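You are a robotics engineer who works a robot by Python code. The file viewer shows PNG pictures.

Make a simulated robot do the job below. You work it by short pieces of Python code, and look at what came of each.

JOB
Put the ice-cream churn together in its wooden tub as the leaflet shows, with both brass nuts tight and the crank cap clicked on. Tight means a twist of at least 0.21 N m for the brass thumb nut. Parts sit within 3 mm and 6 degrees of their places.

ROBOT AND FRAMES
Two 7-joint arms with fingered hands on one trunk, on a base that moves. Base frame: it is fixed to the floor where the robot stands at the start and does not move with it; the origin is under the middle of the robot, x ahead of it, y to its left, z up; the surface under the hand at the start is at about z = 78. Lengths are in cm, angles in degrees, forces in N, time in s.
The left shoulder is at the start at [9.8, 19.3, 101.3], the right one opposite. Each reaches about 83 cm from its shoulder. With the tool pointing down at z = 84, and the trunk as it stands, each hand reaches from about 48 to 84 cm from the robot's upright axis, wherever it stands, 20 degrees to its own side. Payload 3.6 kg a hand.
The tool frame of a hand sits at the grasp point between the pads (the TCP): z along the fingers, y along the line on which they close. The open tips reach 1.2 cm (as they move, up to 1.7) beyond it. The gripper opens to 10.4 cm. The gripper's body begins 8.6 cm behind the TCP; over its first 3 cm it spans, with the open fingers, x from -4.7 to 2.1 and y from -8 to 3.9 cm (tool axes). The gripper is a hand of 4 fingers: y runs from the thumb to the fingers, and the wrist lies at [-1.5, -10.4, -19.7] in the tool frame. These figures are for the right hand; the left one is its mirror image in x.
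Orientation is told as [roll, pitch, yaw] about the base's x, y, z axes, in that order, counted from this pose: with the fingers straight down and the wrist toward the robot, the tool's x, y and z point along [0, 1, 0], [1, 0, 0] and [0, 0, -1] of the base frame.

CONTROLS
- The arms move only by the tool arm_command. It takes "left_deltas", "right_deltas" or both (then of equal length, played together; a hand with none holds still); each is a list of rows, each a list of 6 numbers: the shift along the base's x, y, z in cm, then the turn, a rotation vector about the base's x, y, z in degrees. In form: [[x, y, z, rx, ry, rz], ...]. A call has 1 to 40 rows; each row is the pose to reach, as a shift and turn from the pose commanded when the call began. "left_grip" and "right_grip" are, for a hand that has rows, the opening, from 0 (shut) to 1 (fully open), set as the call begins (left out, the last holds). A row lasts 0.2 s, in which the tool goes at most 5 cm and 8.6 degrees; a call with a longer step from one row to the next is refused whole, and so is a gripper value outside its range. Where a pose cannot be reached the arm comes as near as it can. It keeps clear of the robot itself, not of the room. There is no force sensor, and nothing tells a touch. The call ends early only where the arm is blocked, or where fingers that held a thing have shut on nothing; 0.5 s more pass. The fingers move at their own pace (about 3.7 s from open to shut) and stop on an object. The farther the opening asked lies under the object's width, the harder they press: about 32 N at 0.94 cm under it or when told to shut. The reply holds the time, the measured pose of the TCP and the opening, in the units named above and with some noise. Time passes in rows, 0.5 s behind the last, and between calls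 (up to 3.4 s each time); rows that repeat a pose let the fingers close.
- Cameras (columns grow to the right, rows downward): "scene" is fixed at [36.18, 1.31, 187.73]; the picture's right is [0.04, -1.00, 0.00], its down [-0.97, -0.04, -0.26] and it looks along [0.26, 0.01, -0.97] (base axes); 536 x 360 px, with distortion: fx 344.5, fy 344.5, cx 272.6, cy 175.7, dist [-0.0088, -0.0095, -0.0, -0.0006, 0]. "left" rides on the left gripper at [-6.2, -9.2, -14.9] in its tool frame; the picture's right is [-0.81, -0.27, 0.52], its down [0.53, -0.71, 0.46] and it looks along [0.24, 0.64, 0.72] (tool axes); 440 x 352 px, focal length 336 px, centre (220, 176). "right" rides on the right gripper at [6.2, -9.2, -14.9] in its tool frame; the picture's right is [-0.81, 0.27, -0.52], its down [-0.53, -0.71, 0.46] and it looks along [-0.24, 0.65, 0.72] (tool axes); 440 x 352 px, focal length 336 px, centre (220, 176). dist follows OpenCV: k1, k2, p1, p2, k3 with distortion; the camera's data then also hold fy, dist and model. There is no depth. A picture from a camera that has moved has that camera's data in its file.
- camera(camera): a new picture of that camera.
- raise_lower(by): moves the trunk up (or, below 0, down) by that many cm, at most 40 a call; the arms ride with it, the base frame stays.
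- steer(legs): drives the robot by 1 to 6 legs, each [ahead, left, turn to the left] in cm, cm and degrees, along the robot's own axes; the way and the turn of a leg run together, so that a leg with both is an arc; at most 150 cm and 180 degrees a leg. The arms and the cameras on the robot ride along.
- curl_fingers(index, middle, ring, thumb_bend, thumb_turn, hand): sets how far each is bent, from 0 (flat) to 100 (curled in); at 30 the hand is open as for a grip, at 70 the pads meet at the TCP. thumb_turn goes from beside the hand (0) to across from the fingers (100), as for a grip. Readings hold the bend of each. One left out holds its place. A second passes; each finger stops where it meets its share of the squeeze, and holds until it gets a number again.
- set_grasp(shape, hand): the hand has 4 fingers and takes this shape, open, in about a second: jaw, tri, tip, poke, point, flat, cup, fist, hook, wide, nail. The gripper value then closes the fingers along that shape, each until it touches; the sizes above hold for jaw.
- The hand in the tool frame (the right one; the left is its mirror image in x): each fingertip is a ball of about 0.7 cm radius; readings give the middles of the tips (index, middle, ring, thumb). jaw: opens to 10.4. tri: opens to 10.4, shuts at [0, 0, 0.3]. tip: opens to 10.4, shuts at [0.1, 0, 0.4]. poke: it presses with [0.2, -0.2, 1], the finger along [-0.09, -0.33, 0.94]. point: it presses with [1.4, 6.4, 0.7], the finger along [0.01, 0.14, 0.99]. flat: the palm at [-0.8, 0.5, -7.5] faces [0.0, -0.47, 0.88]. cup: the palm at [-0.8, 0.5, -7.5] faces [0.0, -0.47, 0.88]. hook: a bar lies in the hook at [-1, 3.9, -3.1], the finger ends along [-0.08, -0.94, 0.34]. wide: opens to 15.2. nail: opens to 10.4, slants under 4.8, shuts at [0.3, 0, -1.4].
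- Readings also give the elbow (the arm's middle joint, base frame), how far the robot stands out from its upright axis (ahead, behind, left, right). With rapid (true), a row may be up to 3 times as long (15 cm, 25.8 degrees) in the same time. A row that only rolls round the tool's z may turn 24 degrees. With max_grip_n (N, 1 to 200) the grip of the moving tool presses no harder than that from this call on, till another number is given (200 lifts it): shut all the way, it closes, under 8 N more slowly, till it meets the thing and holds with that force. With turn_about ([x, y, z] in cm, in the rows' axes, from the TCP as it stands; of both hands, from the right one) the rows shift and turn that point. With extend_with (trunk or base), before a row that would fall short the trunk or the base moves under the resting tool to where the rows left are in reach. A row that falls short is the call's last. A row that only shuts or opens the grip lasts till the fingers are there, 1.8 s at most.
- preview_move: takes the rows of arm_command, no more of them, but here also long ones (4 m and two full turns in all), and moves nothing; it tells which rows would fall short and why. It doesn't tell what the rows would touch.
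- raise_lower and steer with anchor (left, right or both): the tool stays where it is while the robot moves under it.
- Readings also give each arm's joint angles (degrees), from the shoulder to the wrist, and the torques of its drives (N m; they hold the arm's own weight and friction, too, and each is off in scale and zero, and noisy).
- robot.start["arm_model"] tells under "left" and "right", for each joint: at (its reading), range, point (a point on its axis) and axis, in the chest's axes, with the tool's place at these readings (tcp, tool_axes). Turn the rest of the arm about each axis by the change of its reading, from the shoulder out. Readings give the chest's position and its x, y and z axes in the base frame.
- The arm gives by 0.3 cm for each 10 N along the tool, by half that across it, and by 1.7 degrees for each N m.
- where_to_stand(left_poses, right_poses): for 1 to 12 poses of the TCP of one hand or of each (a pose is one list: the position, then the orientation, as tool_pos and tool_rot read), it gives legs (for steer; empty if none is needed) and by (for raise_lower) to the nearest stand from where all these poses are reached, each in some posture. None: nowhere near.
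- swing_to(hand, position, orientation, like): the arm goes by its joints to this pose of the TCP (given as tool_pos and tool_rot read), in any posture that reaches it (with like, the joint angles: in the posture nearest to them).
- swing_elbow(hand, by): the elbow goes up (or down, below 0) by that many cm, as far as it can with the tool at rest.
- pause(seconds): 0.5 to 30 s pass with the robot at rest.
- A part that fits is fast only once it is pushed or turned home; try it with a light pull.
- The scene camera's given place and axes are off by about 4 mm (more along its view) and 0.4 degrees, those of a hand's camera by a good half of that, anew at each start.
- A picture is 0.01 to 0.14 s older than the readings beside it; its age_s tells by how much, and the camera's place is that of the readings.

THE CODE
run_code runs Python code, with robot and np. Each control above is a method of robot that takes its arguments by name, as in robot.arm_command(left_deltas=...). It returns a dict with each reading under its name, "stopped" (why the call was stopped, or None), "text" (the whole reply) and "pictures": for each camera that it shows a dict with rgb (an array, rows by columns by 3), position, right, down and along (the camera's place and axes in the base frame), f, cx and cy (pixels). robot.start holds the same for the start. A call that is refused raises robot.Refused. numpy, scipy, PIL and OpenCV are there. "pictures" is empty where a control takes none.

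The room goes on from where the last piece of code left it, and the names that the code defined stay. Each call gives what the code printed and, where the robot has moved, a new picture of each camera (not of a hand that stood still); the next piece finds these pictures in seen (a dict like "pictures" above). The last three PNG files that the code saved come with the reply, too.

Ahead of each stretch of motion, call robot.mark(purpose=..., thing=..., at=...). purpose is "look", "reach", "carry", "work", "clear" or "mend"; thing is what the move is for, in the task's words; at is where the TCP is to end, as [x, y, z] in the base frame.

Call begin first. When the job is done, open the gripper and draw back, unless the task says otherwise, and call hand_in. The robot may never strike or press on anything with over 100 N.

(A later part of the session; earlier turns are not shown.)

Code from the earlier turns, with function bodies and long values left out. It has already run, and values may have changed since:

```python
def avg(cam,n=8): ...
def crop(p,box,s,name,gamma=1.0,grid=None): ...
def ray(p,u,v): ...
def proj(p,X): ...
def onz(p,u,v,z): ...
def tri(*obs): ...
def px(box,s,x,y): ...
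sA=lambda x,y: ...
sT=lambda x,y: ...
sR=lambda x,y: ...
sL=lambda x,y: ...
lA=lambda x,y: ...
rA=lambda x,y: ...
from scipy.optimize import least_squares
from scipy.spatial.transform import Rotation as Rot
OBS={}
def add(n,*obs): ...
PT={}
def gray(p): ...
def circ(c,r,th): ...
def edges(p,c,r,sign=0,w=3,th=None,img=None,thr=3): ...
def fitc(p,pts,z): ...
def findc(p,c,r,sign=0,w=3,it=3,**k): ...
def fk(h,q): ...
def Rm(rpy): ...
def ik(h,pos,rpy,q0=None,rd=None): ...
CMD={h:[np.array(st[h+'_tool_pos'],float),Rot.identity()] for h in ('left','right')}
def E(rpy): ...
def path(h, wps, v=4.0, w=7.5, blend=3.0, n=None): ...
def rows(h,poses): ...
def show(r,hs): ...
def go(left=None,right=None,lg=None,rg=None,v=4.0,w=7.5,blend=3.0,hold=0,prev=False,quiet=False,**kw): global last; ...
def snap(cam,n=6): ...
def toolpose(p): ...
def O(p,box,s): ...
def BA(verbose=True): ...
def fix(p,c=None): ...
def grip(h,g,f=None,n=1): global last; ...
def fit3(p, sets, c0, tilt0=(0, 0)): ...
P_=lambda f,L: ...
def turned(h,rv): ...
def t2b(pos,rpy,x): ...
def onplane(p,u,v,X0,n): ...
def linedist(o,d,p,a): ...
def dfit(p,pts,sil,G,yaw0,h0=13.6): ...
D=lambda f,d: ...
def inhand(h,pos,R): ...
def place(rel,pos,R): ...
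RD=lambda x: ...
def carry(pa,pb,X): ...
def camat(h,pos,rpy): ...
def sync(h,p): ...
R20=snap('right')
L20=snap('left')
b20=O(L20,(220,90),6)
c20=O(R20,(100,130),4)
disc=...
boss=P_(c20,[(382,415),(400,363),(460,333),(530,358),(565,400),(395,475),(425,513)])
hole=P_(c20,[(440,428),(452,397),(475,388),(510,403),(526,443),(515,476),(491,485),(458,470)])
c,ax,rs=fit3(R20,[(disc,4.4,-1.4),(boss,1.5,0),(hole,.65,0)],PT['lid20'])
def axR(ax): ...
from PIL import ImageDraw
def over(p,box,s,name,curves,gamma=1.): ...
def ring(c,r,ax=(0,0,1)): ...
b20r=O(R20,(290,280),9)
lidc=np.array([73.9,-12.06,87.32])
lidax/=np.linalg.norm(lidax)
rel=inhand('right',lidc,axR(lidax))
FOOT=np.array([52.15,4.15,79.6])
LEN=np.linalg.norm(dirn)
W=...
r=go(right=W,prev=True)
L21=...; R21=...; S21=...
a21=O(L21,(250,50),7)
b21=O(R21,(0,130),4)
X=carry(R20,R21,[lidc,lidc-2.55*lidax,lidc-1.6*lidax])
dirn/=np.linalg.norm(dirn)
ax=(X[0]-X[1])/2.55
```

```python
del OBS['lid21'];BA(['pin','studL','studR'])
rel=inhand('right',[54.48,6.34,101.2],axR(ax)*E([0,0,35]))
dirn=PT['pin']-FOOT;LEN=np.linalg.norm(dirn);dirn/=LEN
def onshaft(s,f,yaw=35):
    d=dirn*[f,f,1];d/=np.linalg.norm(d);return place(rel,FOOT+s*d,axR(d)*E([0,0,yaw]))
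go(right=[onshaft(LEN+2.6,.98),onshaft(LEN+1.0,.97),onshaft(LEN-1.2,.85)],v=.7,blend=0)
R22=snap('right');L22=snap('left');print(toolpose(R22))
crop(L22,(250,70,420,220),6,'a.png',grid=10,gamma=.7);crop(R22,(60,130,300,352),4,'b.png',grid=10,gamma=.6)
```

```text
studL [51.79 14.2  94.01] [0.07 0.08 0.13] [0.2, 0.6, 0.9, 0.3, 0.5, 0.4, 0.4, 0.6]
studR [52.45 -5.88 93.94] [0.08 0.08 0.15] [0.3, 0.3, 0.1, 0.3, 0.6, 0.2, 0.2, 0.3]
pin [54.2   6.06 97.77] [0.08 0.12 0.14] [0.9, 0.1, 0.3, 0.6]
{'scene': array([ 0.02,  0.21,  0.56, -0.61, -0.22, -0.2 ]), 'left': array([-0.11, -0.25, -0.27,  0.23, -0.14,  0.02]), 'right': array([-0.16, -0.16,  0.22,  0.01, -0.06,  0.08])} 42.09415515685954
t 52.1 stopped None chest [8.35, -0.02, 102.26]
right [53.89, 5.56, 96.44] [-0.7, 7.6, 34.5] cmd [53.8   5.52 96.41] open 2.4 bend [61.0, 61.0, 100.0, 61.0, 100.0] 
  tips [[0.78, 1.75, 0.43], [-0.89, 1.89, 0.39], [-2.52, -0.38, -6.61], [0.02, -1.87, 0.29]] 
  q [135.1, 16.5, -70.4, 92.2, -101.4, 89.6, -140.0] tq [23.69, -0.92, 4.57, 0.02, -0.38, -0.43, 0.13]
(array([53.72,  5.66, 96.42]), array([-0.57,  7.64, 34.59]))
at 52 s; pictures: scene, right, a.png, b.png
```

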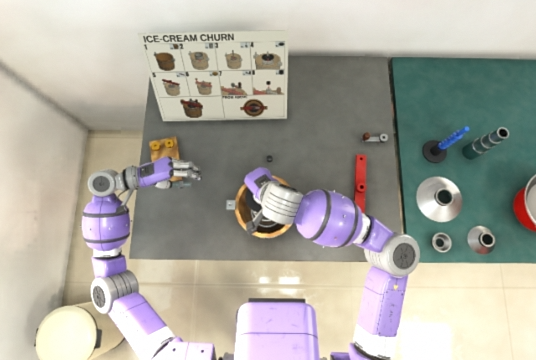

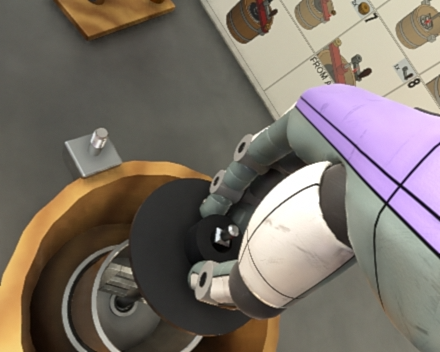

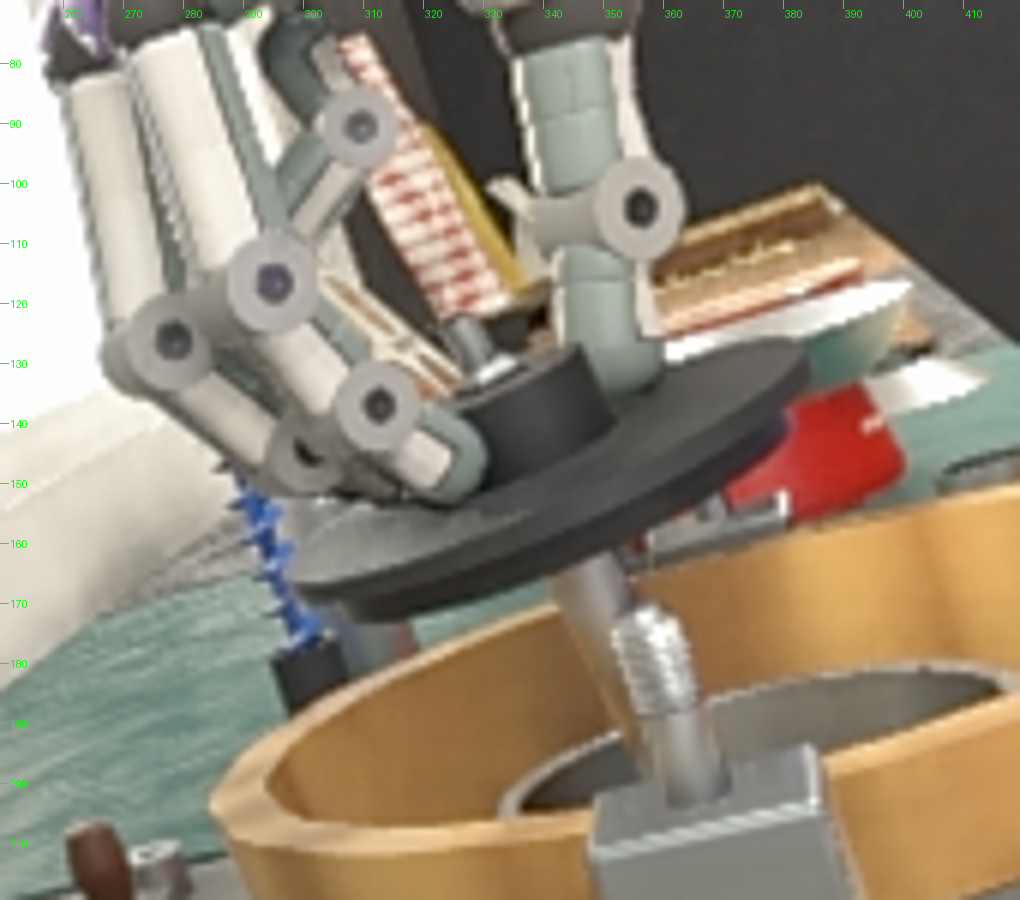

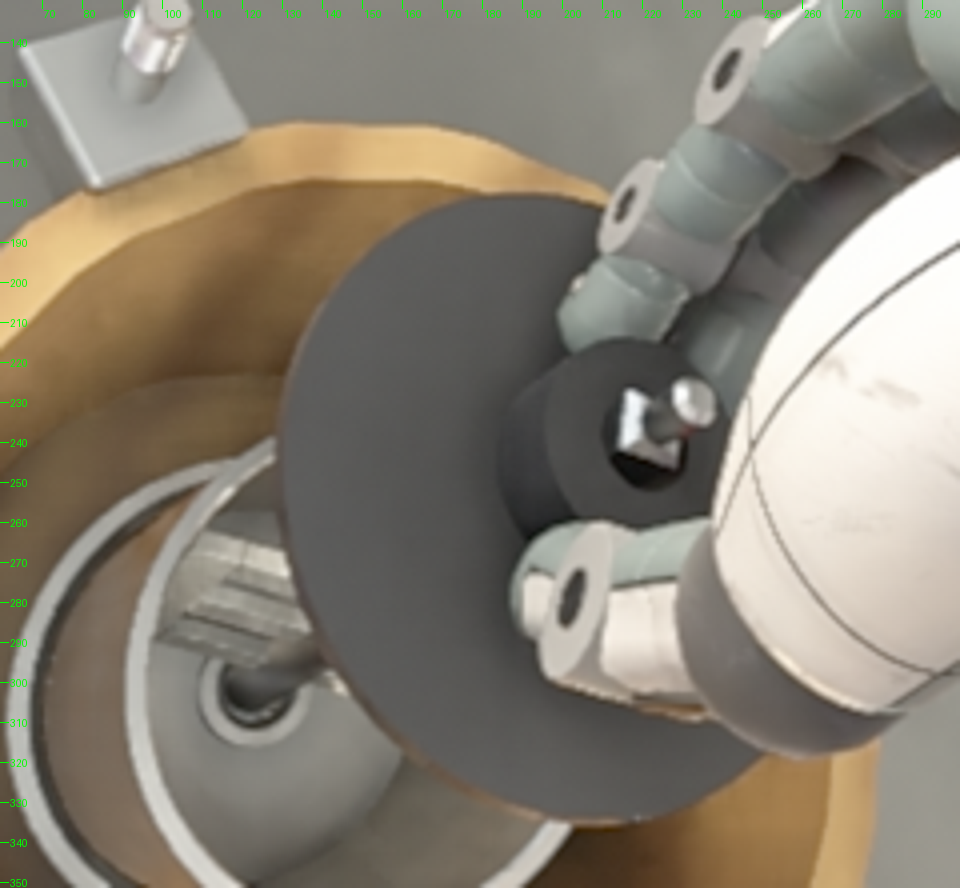

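```python
go(right=[onshaft(LEN-1.3,.4),onshaft(LEN-1.5,0),onshaft(LEN-3.0,0)],v=.6,w=2,blend=0)
R23=snap('right');L23=snap('left');print(toolpose(R23))
crop(L23,(270,70,440,220),6,'a.png',grid=10,gamma=.7);crop(R23,(60,130,300,352),4,'b.png',grid=10,gamma=.6)
```

```text
t 54.1 stopped None chest [8.35, -0.02, 102.26]
right [52.25, 4.03, 94.55] [0.5, 0.0, 34.9] cmd [52.19  4.01 94.75] open 2.4 bend [61.0, 61.0, 100.0, 61.0, 100.0] 
  tips [[0.78, 1.75, 0.43], [-0.89, 1.89, 0.39], [-2.52, -0.38, -6.61], [0.02, -1.87, 0.29]] 
  q [130.7, 24.8, -69.6, 107.1, -107.3, 84.2, -133.6] tq [23.55, -0.8, 4.88, -0.5, -0.4, -0.48, 0.1]
(array([52.1 ,  4.06, 94.73]), array([ 0.64,  0.11, 34.93]))
at 54 s; pictures: scene, right, a.png, b.png
```

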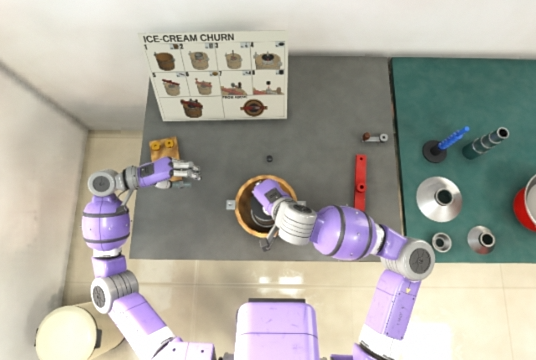

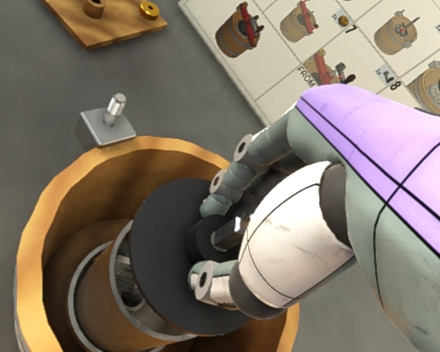

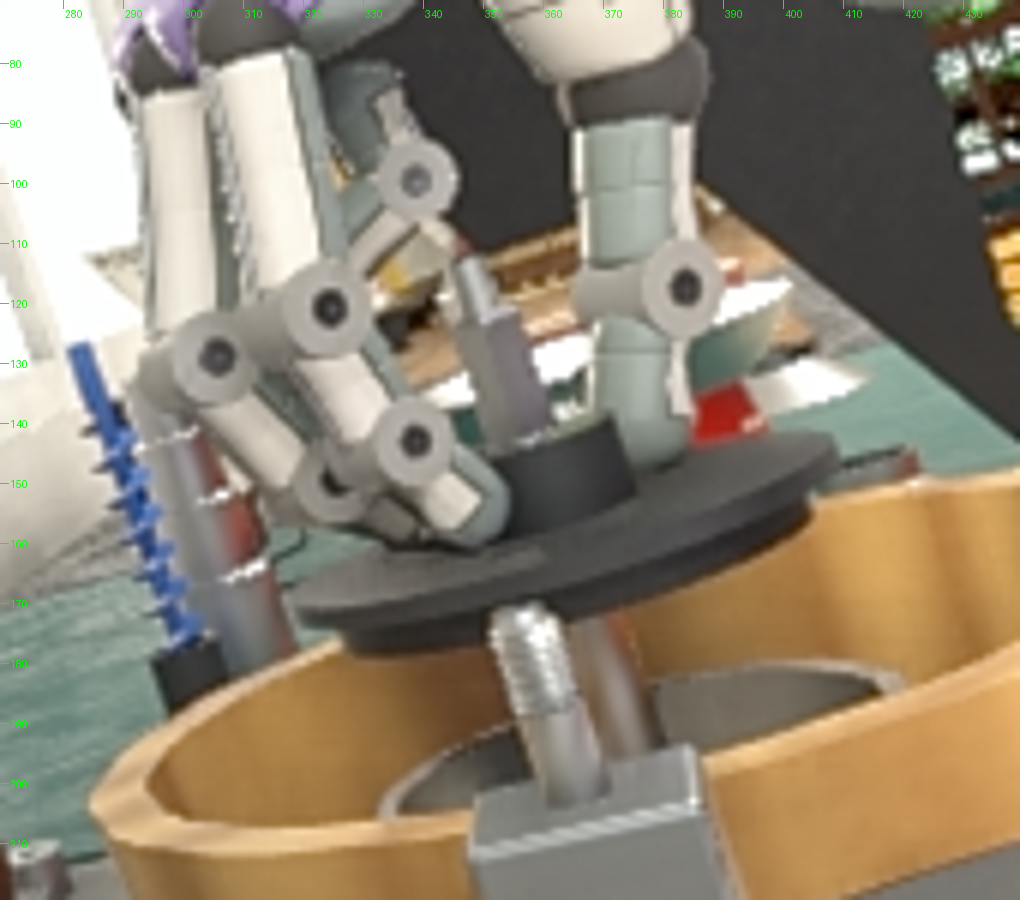

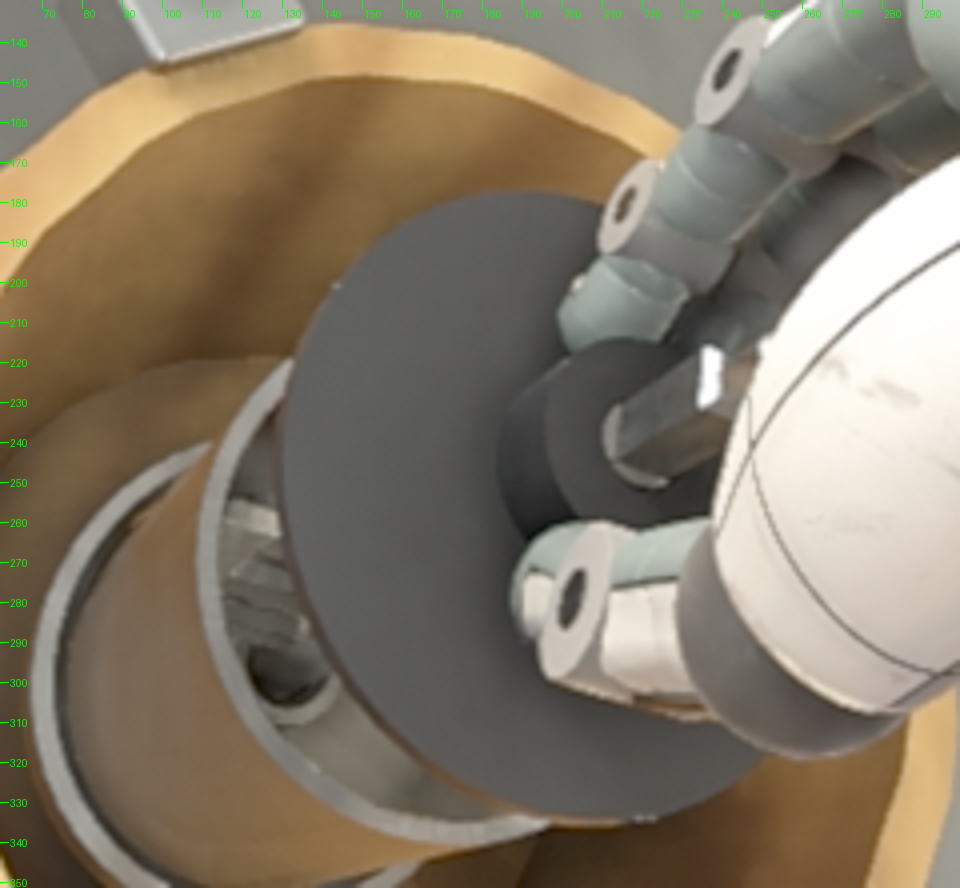

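```python
a23=O(L23,(270,70),6);b23=O(R23,(60,130),4);L23['own']=L21['own']
print('pin',onplane(*a23(468,259),[52.2,4.15,0],np.array([0,1.,0])),'sq top',onplane(*a23(487,318),[52.2,4.15,0],np.array([0,1.,0])),'hole',onplane(*a23(528,440),[52.2,4.15,0],np.array([0,1.,0])))
for z in (89,89.2,89.4): print(z,fitc(R23,P_(b23,[(290,360),(232,425),(203,500),(196,560),(210,640),(255,730),(330,805),(420,840),(490,841)]),z))
print('ring',fitc(R23,P_(b23,[(210,441),(120,490),(60,570),(30,680),(45,790),(100,875)]),80.2))
disc=P_(b23,[(600,205),(520,190),(430,212),(360,265),(305,350),(282,450),(293,560),(335,668),(410,758),(500,806),(590,818),(680,802),(750,760)])
boss=P_(b23,[(546,420),(563,368),(625,338),(559,480),(585,516)])
print(fit3(R23,[(disc,4.4,-1.4),(boss,1.5,0)],[52.2,4.1,95]))
for z in (93.4,93.6,93.8): print(z,fitc(R23,disc,z))
```

```text
pin [52.21  4.15 98.01] sq top [52.21  4.15 96.98] hole [52.2   4.15 94.83]
89 (array([52.29,  4.23,  4.32]), 0.013, 9)
89.2 (array([52.19,  4.22,  4.27]), 0.013, 9)
89.4 (array([52.08,  4.22,  4.23]), 0.013, 9)
ring (array([52.26,  4.18,  5.19]), 0.012, 6)
(array([52.18,  4.13, 94.9 ]), array([ 0.02, -0.05,  1.  ]), np.float64(0.044))
93.4 (array([52.26,  4.23,  4.43]), 0.047, 13)
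93.6 (array([52.12,  4.22,  4.38]), 0.047, 13)
93.8 (array([51.99,  4.22,  4.32]), 0.046, 13)
at 54 s; pictures: none, as the robot has not moved
```

```python
p=CMD['right'][0].copy()
go(right=[p+[0,0.02,-3.95]],v=.7)
R24=snap('right');L24=snap('left');L24['own']=L21['own'];print(toolpose(R24))
crop(L24,(270,70,440,220),6,'a.png',grid=10,gamma=.7);crop(R24,(60,130,300,352),4,'b.png',grid=10,gamma=.6)
```

```text
t 55.9 stopped None chest [8.33, -0.02, 102.27]
right [52.3, 4.11, 90.69] [0.5, 0.0, 34.9] cmd [52.19  4.03 90.8 ] open 2.47 bend [62.0, 61.0, 100.0, 60.0, 100.0] 
  tips [[0.78, 1.75, 0.43], [-0.89, 1.89, 0.39], [-2.52, -0.38, -6.61], [0.02, -1.87, 0.29]] 
  q [126.8, 25.9, -72.2, 109.8, -111.7, 81.5, -132.2] tq [21.55, -0.63, 3.98, -0.15, -0.23, -0.21, 0.07]
(array([52.  ,  4.05, 90.88]), array([ 0.47,  0.06, 34.82]))
at 56 s; pictures: scene, right, a.png, b.png
```

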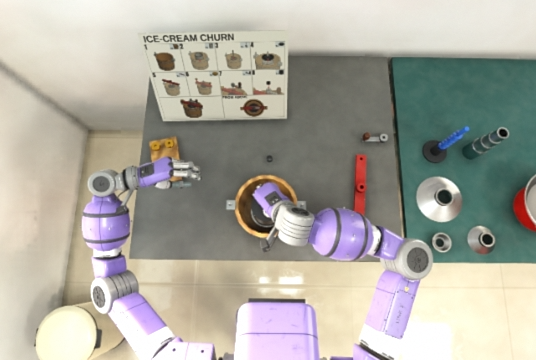

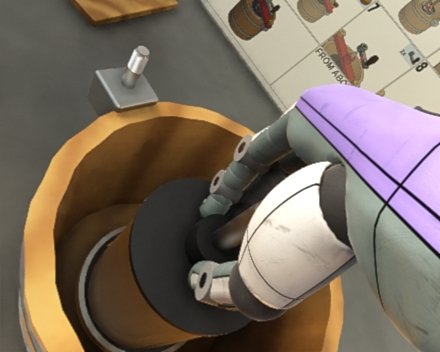

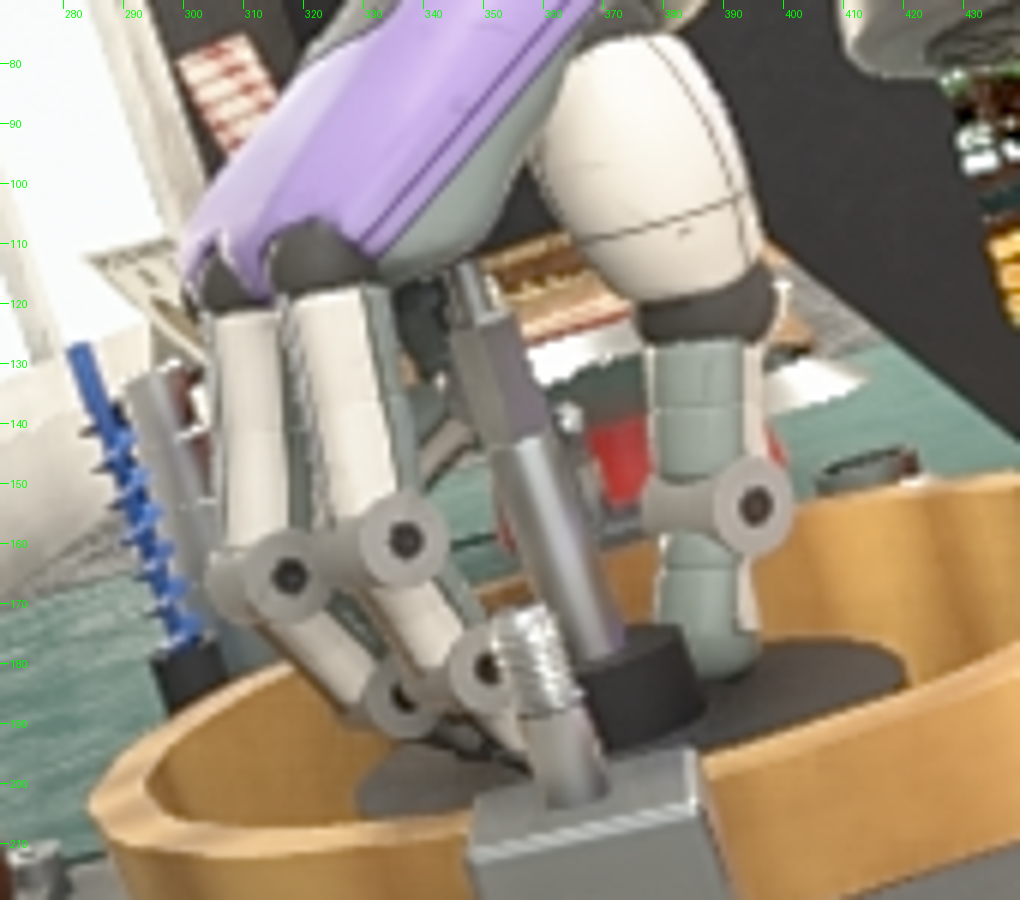

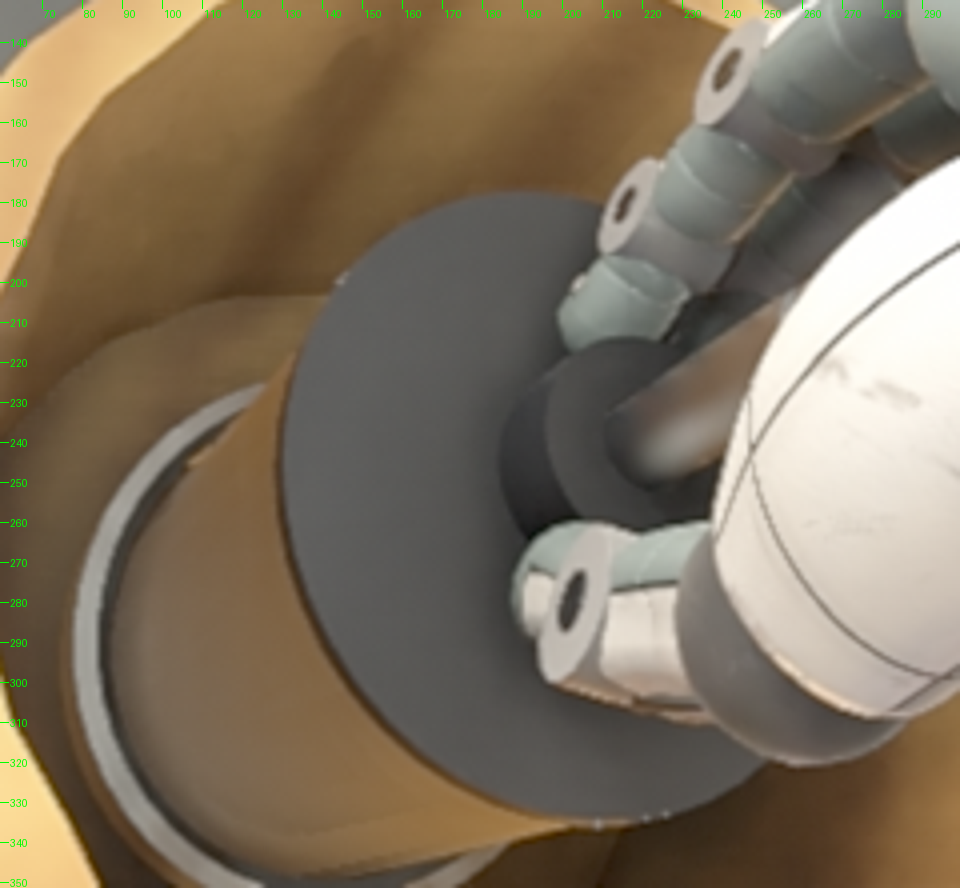

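```python
BA(['bmid','bfar','bnear','crank','knob','cap'])
p=CMD['right'][0].copy()
W=[list(p+[0,0,10.5])+[0,0,35],[59,-19,99,0,0,-25],[60.95,-25.4,87,0,0,-48]]
r=go(right=W+[[60.95,-25.4,80.3,0,0,-48]],prev=True)
if 'every row is in reach' in r['text']:
    robot.mark(purpose='work',thing='lid',at=list(p+[0,0,-.2]))
    go(right=[p+[0,0,-.2]])
    robot.mark(purpose='clear',thing='lid',at=W[0][:3])
    go(right=[p+[0,0,.15]],rg=0.45,hold=3)
    robot.mark(purpose='reach',thing='bridge',at=[60.95,-25.4,80.3])
    go(right=W,v=3.2,w=7,blend=2,rg=0.52)
    R25=snap('right');L25=snap('left');S25=snap('scene');print(toolpose(R25))
    crop(L25,(270,70,440,220),6,'a.png',grid=10,gamma=.7);crop(R25,(0,100,340,352),3.5,'b.png',grid=10,gamma=.7);crop(S25,(220,160,315,245),10,'c.png',grid=10,gamma=.7)
```

```text
cap [69.66  4.21 79.55] [0.15 0.11 0.21] [0.1, 0.4, 0.4, 0.2]
crank [ 78.37 -33.13  80.3 ] [0.18 0.18 0.24] [0.1, 0.1, 0.3, 0.1, 0.1]
knob [ 77.73 -26.9   83.34] [0.17 0.16 0.23] [0.3, 0.5, 0.5, 0.1]
bfar [ 70.91 -25.73  79.43] [0.18 0.16 0.27] [0.0, 0.1, 0.1, 0.1]
bmid [ 60.92 -25.22  81.47] [0.14 0.15 0.24] [0.2, 0.2, 0.1, 0.1]
bnear [ 50.96 -24.48  79.63] [0.13 0.2  0.32] [0.3, 0.3]
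{'scene': array([ 0.02,  0.21,  0.56, -0.61, -0.22, -0.2 ]), 'left': array([-0.11, -0.25, -0.27,  0.23, -0.14,  0.02]), 'right': array([-0.16, -0.16,  0.22,  0.01, -0.06,  0.08])} 42.09415515685954
every row is in reach
right fingertips at the last pose, as now bent (base frame): [[62.9, -26.2, 79.8], [61.7, -27.4, 79.9], [59.0, -26.8, 86.8], [59.8, -24.0, 79.9]]
t 56.6 stopped None chest [8.31, -0.02, 102.27]
right [52.29, 4.11, 90.67] [0.5, 0.0, 34.9] cmd [52.19  4.03 90.6 ] open 2.44 bend [62.0, 62.0, 100.0, 61.0, 100.0] 
  tips [[0.81, 1.72, 0.33], [-0.89, 1.89, 0.39], [-2.52, -0.38, -6.61], [0.02, -1.94, 0.22]] 
  q [126.7, 25.9, -72.2, 109.7, -111.7, 81.5, -132.2] tq [19.7, -1.1, 2.93, -0.15, -0.2, 0.05, 0.02]
t 57.9 stopped None chest [8.35, -0.02, 102.26]
right [52.25, 4.11, 90.83] [0.5, 0.0, 34.9] cmd [52.19  4.03 90.95] open 4.78 bend [52.0, 53.0, 97.0, 52.0, 100.0] 
  tips [[0.85, 3.01, 0.43], [-0.89, 2.98, 0.24], [-2.53, -0.59, -5.82], [0.0, -3.28, 0.24]] 
  q [126.8, 25.8, -72.2, 109.6, -111.7, 81.5, -132.3] tq [22.34, 0.11, 4.87, 0.06, -0.44, -0.43, 0.14]
t 61.7 stopped None chest [8.29, -0.01, 102.38]
right [60.97, -25.6, 87.0] [-0.1, 0.2, -47.8] cmd [ 60.95 -25.4   87.  ] open 5.32 bend [49.0, 50.0, 95.0, 50.0, 100.0] 
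  tips [[0.96, 3.45, 0.37], [-0.9, 3.36, 0.27], [-2.53, -0.7, -5.54], [0.0, -3.45, 0.29]] 
  q [130.4, 46.3, -84.0, 98.8, -123.8, 102.6, -86.2] tq [22.83, -1.11, 4.57, 0.13, -0.62, 0.06, 0.08]
(array([ 61.17, -25.39,  87.13]), array([  0.05,   0.22, -47.77]))
at 62 s; pictures: scene, right, a.png, b.png, c.png
```

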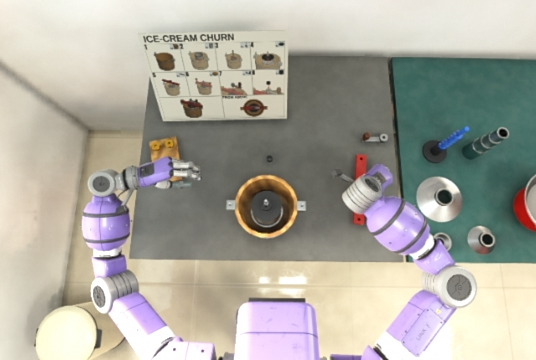

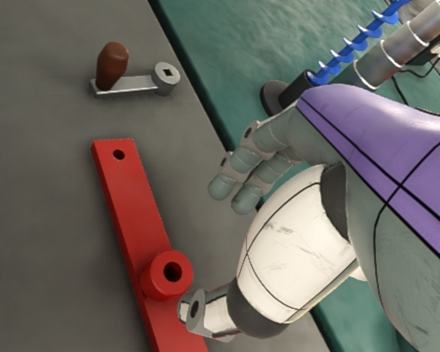

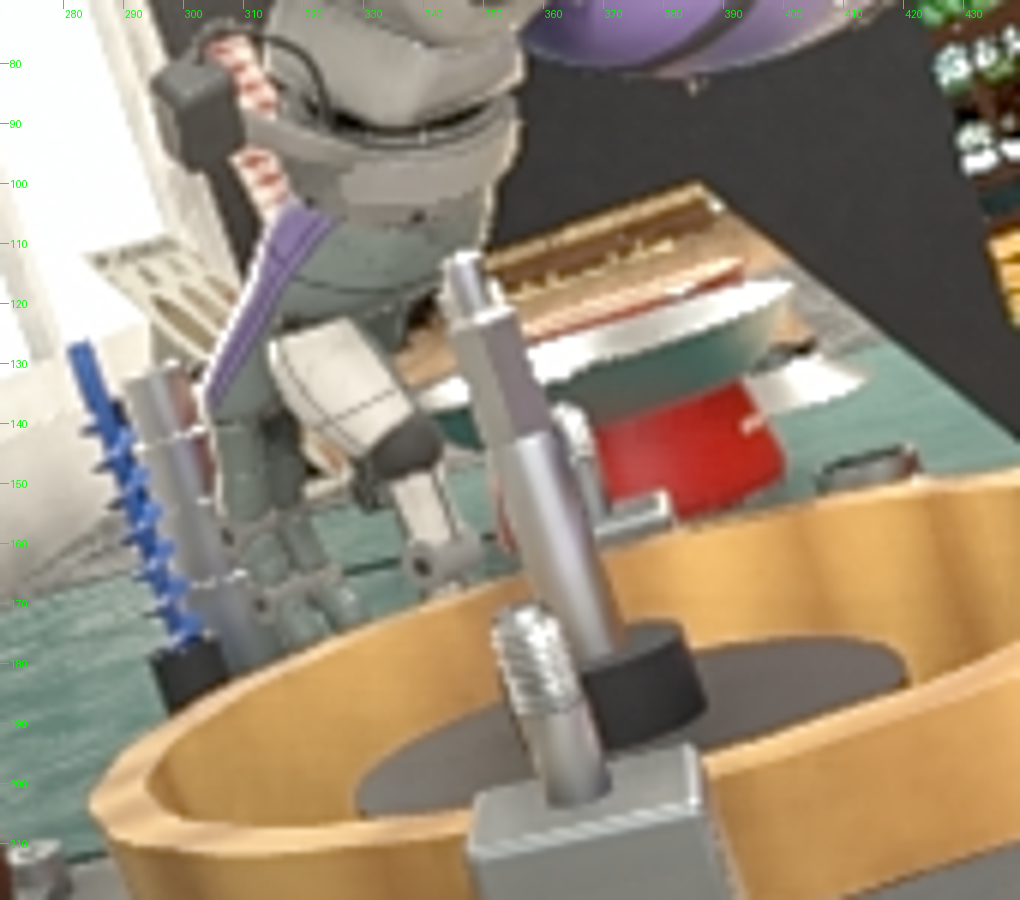

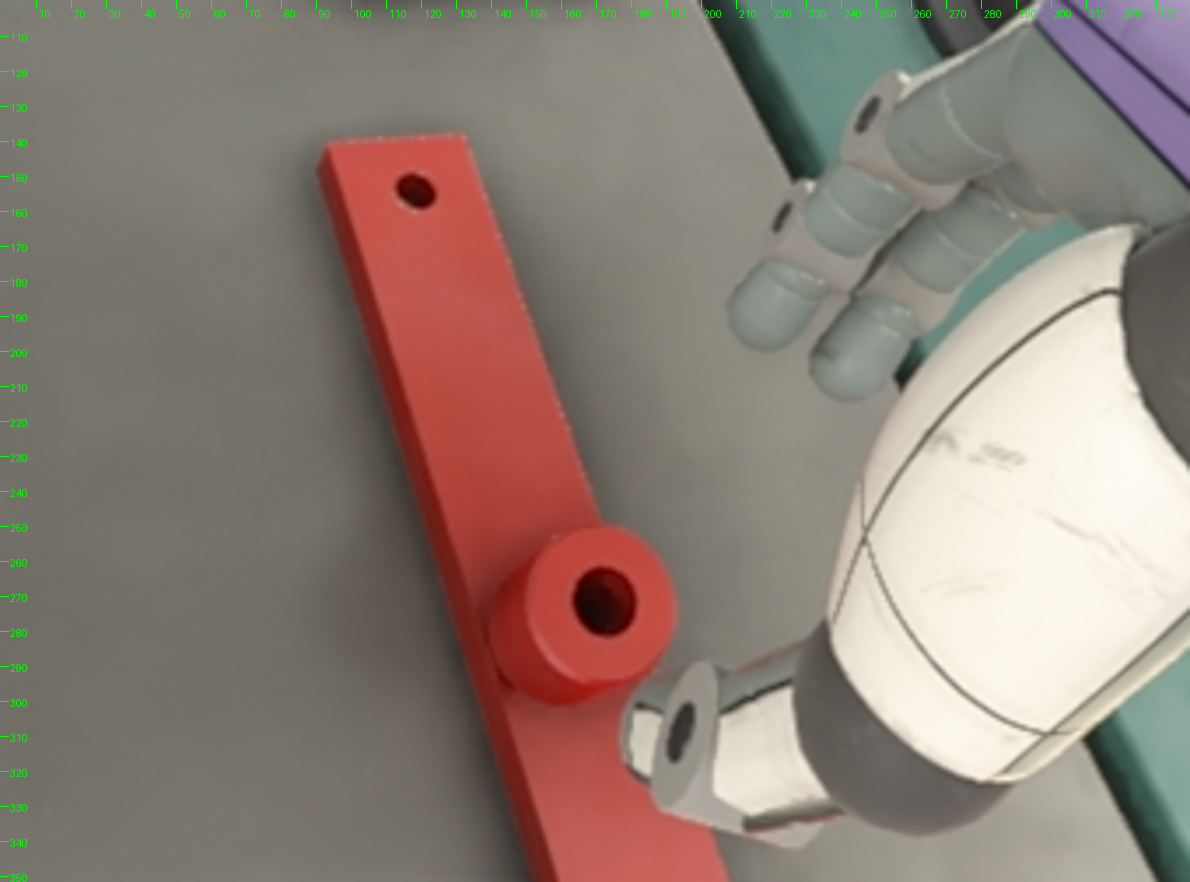

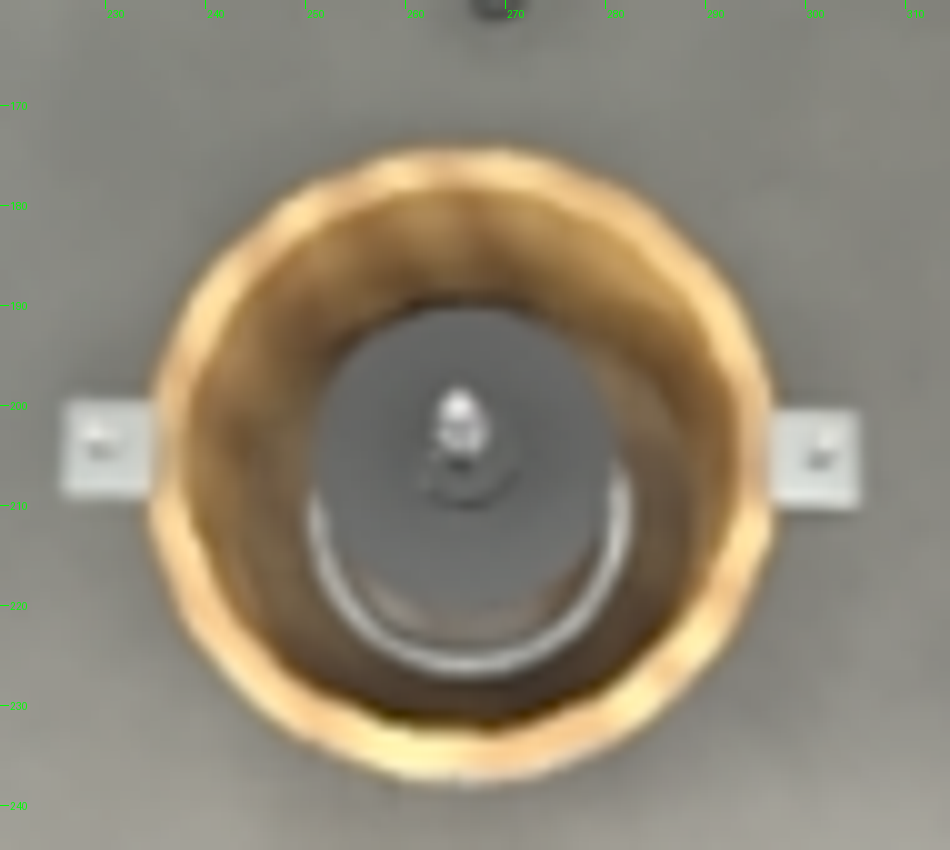

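```python
a25=O(L25,(270,70),6);b25=O(R25,(0,100),3.5);c25=O(S25,(220,160),10)
crop(R25,(80,30,190,110),10,'a.png',grid=10)
add('pin2',a25(464,258),c25(458,403));add('studL',a25(524,610))
add('bmid',b25(605,601));add('bfar',b25(416,191));add('bcr',b25(466,134));add('bcl',b25(327,143));add('crank',(R25,167.7,72.5))
BA(['bmid','bfar','bnear','bcr','bcl','crank','pin2','studL','studR','studLb','studRb']);print(R25['own'])
c=PT['bmid'];print('hole',findc(R25,c,.7,1)[:3],'boss',fitc(R25,P_(b25,[(526,603),(548,548),(603,524),(655,548),(678,605),(655,660),(605,682),(548,660)]),c[2]))
for z in (79.2,79.4,79.6): print(z,[np.linalg.norm(onz(fix(R25),*b25(*k)[1:],z)[:2]-c[:2]).round(2) for k in [(490,632),(510,682),(560,706)]])
print('end hole',findc(R25,PT['bfar'],.5,1,w=2)[:3])
for z in (78,78.3,78.6): print(z,onz(fix(R25),*b25(316,172)[1:],z))
```

```text
studL [51.81 14.18 94.07] [0.06 0.07 0.12] [0.2, 0.7, 0.9, 0.2, 0.6, 0.4, 0.4, 0.5, 0.3]
crank [ 78.43 -33.19  80.34] [0.17 0.16 0.23] [0.1, 0.2, 0.3, 0.1, 0.1, 0.1]
bfar [ 70.99 -25.79  79.45] [0.15 0.14 0.26] [0.1, 0.1, 0.0, 0.1, 0.1]
bmid [ 61.   -25.3   81.46] [0.11 0.12 0.21] [0.2, 0.2, 0.1, 0.1, 0.1]
bcr [ 72.34 -27.53  79.38] [0.17 0.15 0.28] [0.1, 0.2, 0.1, 0.2]
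bcl [ 72.41 -24.27  79.43] [0.17 0.14 0.28] [0.4, 0.3, 0.3, 0.4]
studLb [51.76 14.21 91.67] [0.1  0.1  0.16] [0.4, 0.5]
bnear [ 51.   -24.55  79.66] [0.12 0.19 0.31] [0.3, 0.3]
studR [52.47 -5.9  94.  ] [0.07 0.08 0.14] [0.2, 0.3, 0.1, 0.3, 0.6, 0.2, 0.1, 0.3]
studRb [52.49 -5.9  91.5 ] [0.11 0.1  0.2 ] [0.2, 0.1, 0.3]
pin2 [52.35  4.15 98.08] [0.09 0.12 0.15] [0.1, 0.1]
{'scene': array([-0.01,  0.22,  0.45, -0.58, -0.18, -0.22]), 'left': array([-0.13, -0.3 , -0.3 ,  0.22, -0.14,  0.01]), 'right': array([-0.1 , -0.14,  0.23,  0.03, -0.05,  0.03])} 45.43233628030259
[ 0.01  0.11  0.   -0.09  0.01 -0.03]
hole (array([ 61.  , -25.31,   0.65]), 0.001, 60) boss (array([ 61.02, -25.31,   1.49]), 0.034, 8)
79.2 [np.float64(1.41), np.float64(1.43), np.float64(1.46)]
79.4 [np.float64(1.49), np.float64(1.5), np.float64(1.5)]
79.6 [np.float64(1.56), np.float64(1.58), np.float64(1.54)]
end hole (array([ 70.98, -25.79,   0.44]), 0.009, 60)
78 [ 72.55 -24.4   78.  ]
78.3 [ 72.39 -24.28  78.3 ]
78.6 [ 72.23 -24.15  78.6 ]
at 62 s; pictures: a.png
```

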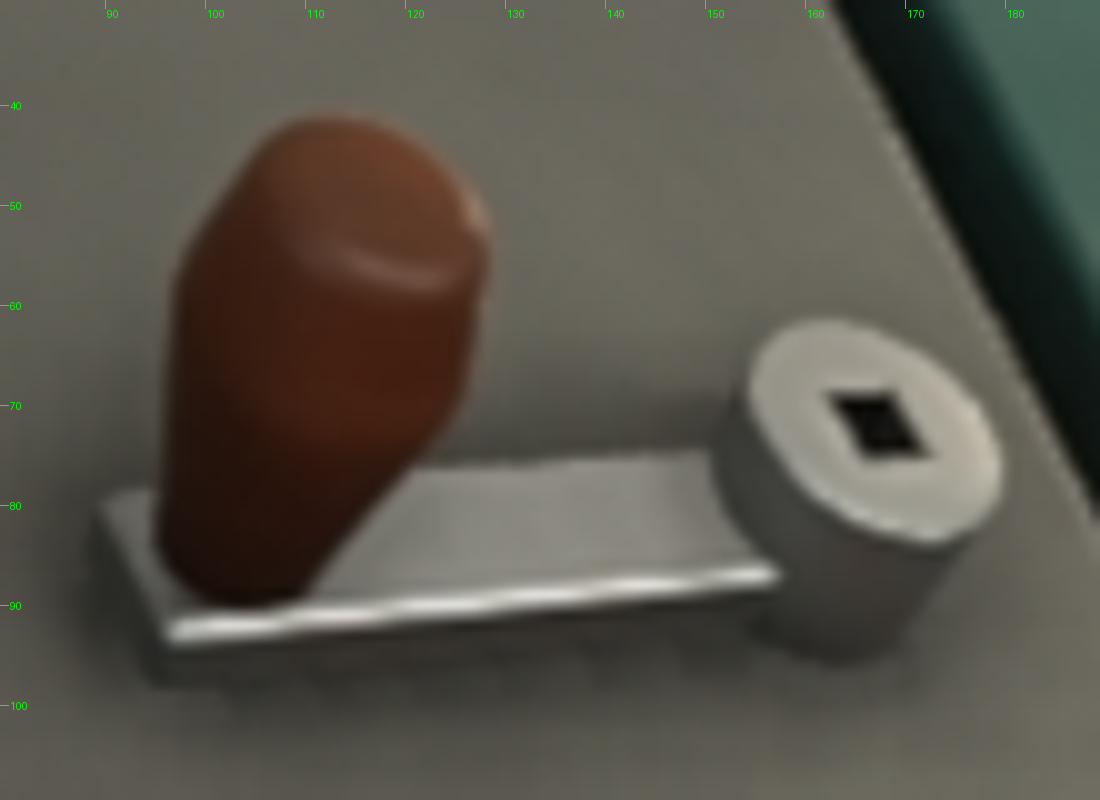

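```python
OBS['crank'][-1]=(R25,*px((80,30),10,879,426))
robot.mark(purpose='reach',thing='bridge',at=[60.92,-25.38,80.6])
go(right=[[60.92,-25.38,80.6,0,0,-48]],v=2,rg=0.47)
grip('right',0.16,n=2)
R26=snap('right');crop(R26,(80,80,300,352),3.5,'a.png',grid=10,gamma=.7)
robot.mark(purpose='carry',thing='bridge',at=[52.2,4.0,93.8])
go(right=[[60.92,-25.38,85]],v=1.2)
R27=snap('right');crop(R27,(80,80,300,352),3.5,'b.png',grid=10,gamma=.7)
```

```text
t 63.3 stopped None chest [8.29, -0.02, 102.38]
right [61.03, -25.24, 80.55] [-0.1, 0.1, -48.2] cmd [ 60.92 -25.38  80.6 ] open 4.85 bend [51.0, 51.0, 95.0, 50.0, 100.0] 
  tips [[0.85, 3.16, 0.37], [-0.95, 3.26, 0.39], [-2.53, -0.71, -5.47], [-0.04, -3.08, 0.24]] 
  q [123.8, 46.3, -86.8, 99.8, -128.7, 97.8, -81.4] tq [22.72, -0.67, 4.78, 0.58, -0.54, 0.14, 0.14]
t 65.0 stopped None chest [8.29, -0.03, 102.38]
right [61.05, -25.27, 80.55] [-0.1, 0.1, -48.2] cmd [ 60.92 -25.38  80.6 ] open 2.13 bend [63.0, 62.0, 100.0, 60.0, 100.0] 
  tips [[0.87, 1.6, 0.44], [-0.8, 1.8, 0.37], [-2.44, -0.6, -6.3], [0.01, -1.93, 0.17]] 
  q [123.8, 46.4, -86.8, 99.8, -128.7, 97.8, -81.4] tq [23.65, -0.57, 5.07, 0.38, -0.56, 0.04, 0.08]
t 66.5 stopped None chest [8.31, -0.03, 102.37]
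right [61.02, -25.47, 84.96] [0.0, 0.1, -48.2] cmd [ 60.92 -25.38  85.  ] open 2.1 bend [64.0, 61.0, 100.0, 60.0, 100.0] 
  tips [[0.87, 1.6, 0.44], [-0.76, 1.77, 0.45], [-2.45, -0.42, -6.62], [0.04, -1.94, 0.38]] 
  q [128.0, 46.3, -84.4, 99.7, -125.4, 101.7, -84.2] tq [24.62, -1.52, 5.6, 0.24, -0.87, 0.08, 0.12]
at 67 s; pictures: scene, right, a.png, b.png
```

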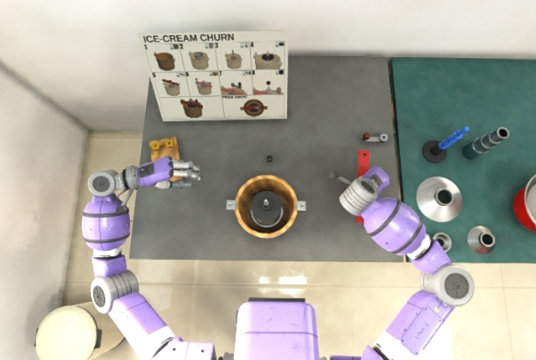

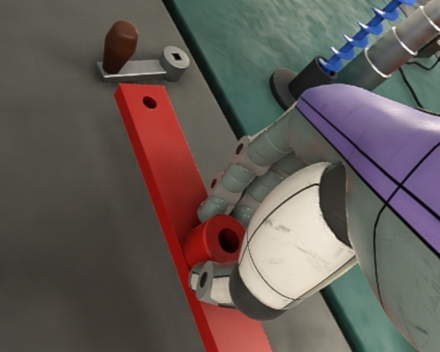

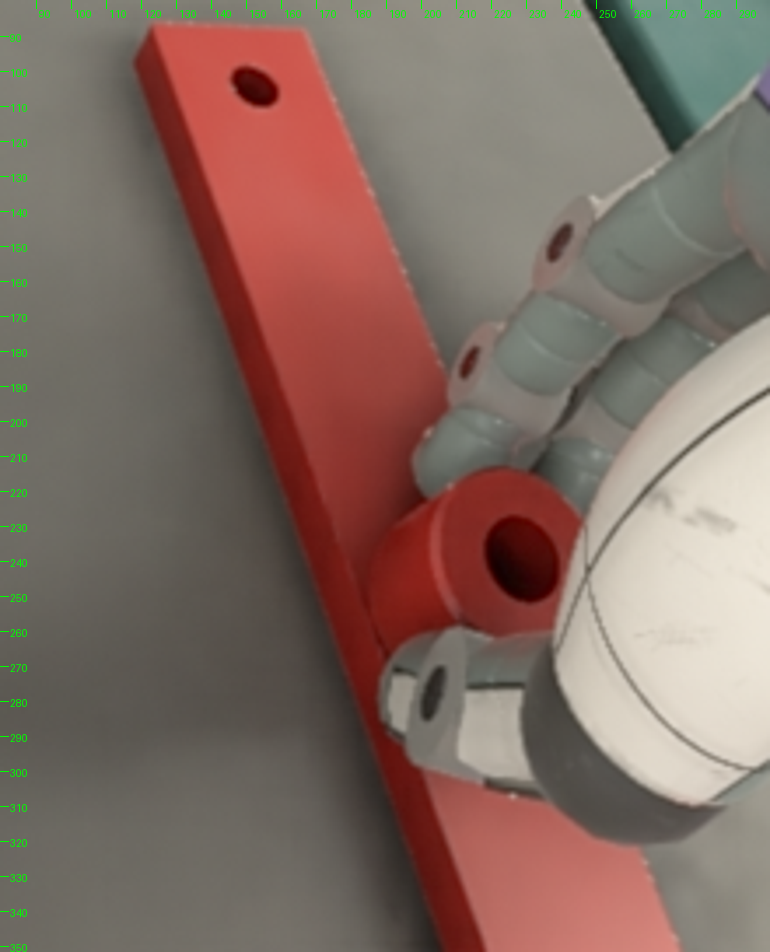

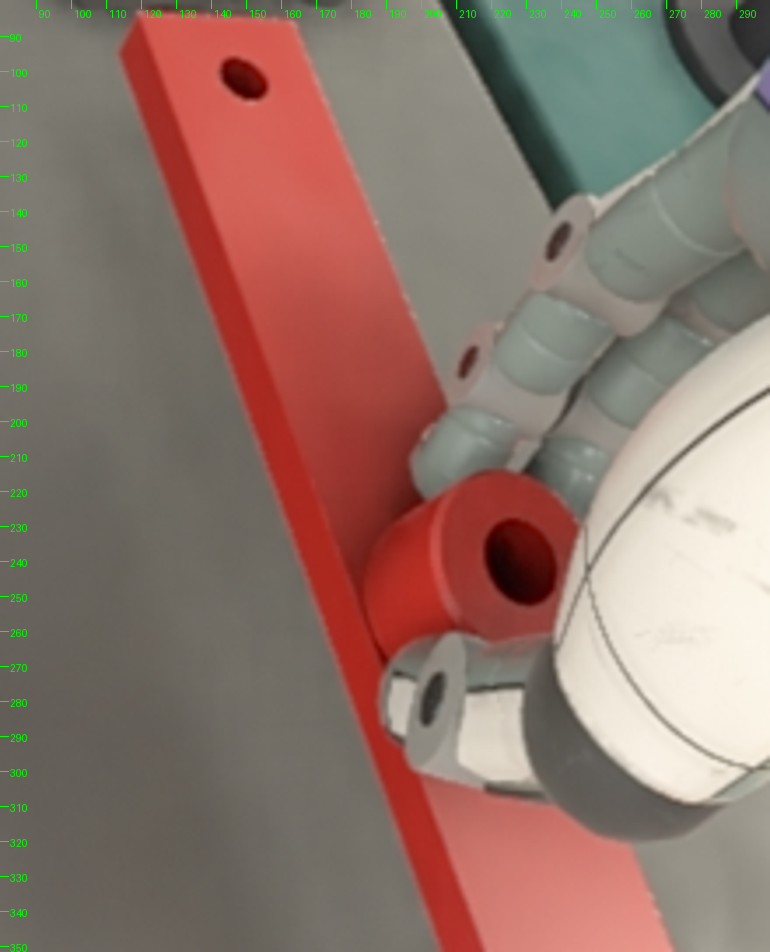

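```python
a26=O(R26,(80,80),3.5);b27=O(R27,(80,80),3.5)
BM=dict(hole=(0,0,0),far=(10.02,0,-2.03),cl=(11.37,1.62,-2.03),cr=(11.42,-1.62,-2.03),clb=(11.37,1.62,-3.15),near=(-10.02,0,-2.03),crb=(11.42,-1.62,-3.15),nl=(-11.4,1.62,-2.03),nr=(-11.4,-1.62,-2.03),nlb=(-11.4,1.62,-3.15),nrb=(-11.4,-1.62,-3.15))
def pfit(M,obs,lines,x0,prior=None):
    def res(x):
        R=RD(x).as_matrix();out=[]
        for nm,(p,u,v) in obs: out+=list((proj(fix(p),x[:3]+R@np.array(M[nm]))[0]-[u,v])/(.35 if p['cam']=='scene' else .5))
        for (A,dv),(p,u,v) in lines: out.append(linedist(*ray(fix(p),u,v),x[:3]+R@np.array(A),R@np.array(dv))/.04)
        if prior is not None: out+=list((x-x0)/prior)
        return np.array(out)
    s=least_squares(res,x0,loss='soft_l1')
    print('pos',s.x[:3],'tilt,yaw',s.x[3:],'sd',np.sqrt(np.diag(np.linalg.inv(s.jac.T@s.jac))),'\nres',s.fun.round(1))
    return s.x
ex=(1,0,0)
x26=pfit(BM,[('hole',a26(522,559)),('far',a26(255,86)),('cl',a26(151,23)),('cr',a26(305,28)),('clb',a26(133,63))],[((BM['cl'],ex),a26(486,945)),((BM['clb'],ex),a26(442,945)),((BM['cr'],ex),a26(684,945))],[61,-25.3,81.5,0,0,-3])
x27=pfit(BM,[('hole',b27(521,561)),('far',b27(244,79)),('cl',b27(139,11)),('cr',b27(295,21)),('clb',b27(118,52))],[((BM['cl'],ex),b27(485,945)),((BM['clb'],ex),b27(440,945)),((BM['cr'],ex),b27(674,945))],[61,-25.3,85.8,0,0,-3])
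rel=inhand('right',x27[:3],RD(x27))
TUBY=np.degrees(np.arctan2(*(PT['studL']-PT['studR'])[1::-1]));TC=(PT['studL']+PT['studR'])/2;print(TUBY,TC)
W=[[59,-18,99,0,0,-10],place(rel,[52.25,4.15,103.0],E([0,0,TUBY])),place(rel,[52.25,4.15,101.9],E([0,0,TUBY]))]
print(np.array(W));r=go(right=W,prev=True)
```

```text
pos [ 60.99 -25.17  81.52] tilt,yaw [-0.17  0.15 -3.49] sd [0.03 0.12 0.16 0.71 0.59 0.41] 
res [ 0.1 -0.2  0.2 -0.  -0.4  0.2  1.   0.2 -0.5 -0.2 -0.3  0.7 -0.4]
pos [ 60.85 -25.36  85.8 ] tilt,yaw [ 2.52 -1.43 -2.26] sd [0.03 0.1  0.15 0.7  0.54 0.39] 
res [ 0.3 -0.2  0.5 -0.2  0.   1.  -0.3 -0.3 -0.2 -0.2 -0.4 -0.1 -0.1]
91.86684092122123 [52.14  4.14 94.04]
[[ 59.   -18.    99.     0.     0.   -10.  ]
 [ 52.3    4.21 102.2   -2.74  -0.92  46.15]
 [ 52.3    4.21 101.1   -2.74  -0.92  46.15]]
every row is in reach
right fingertips at the last pose, as now bent (base frame): [[52.9, 6.0, 100.6], [54.3, 4.9, 100.7], [53.7, 2.3, 107.7], [51.1, 2.7, 100.7]]
at 67 s; pictures: scene
```

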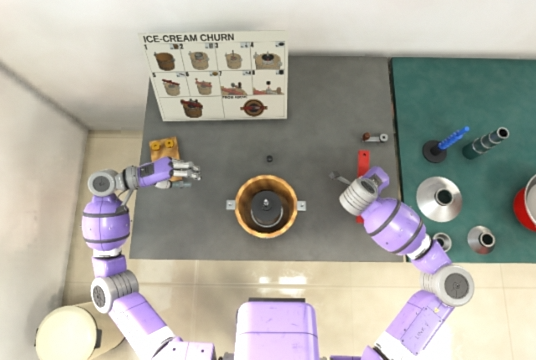

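```python
go(right=W,v=2.6,w=6,blend=5)
R28=snap('right');L28=snap('left');S28=snap('scene');print(toolpose(R28))
crop(L28,(270,60,440,220),6,'a.png',grid=10,gamma=.7);crop(R28,(20,70,300,352),4,'b.png',grid=10,gamma=.7);crop(S28,(210,160,320,245),10,'c.png',grid=10,gamma=.7)
```

```text
t 70.3 stopped None chest [8.27, 0.0, 102.48]
right [52.54, 4.08, 100.81] [-2.7, -0.7, 46.4] cmd [ 52.3    4.21 101.1 ] open 2.13 bend [63.0, 62.0, 100.0, 60.0, 100.0] 
  tips [[0.87, 1.66, 0.39], [-0.76, 1.77, 0.45], [-2.45, -0.42, -6.62], [-0.03, -1.9, 0.17]] 
  q [138.7, 23.6, -68.4, 99.5, -96.6, 82.7, -149.4] tq [24.14, 0.43, 5.46, -0.7, -0.51, -0.94, 0.12]
(array([ 52.33,   4.26, 100.89]), array([-2.53, -0.84, 46.37]))
at 70 s; pictures: scene, right, a.png, b.png, c.png
```

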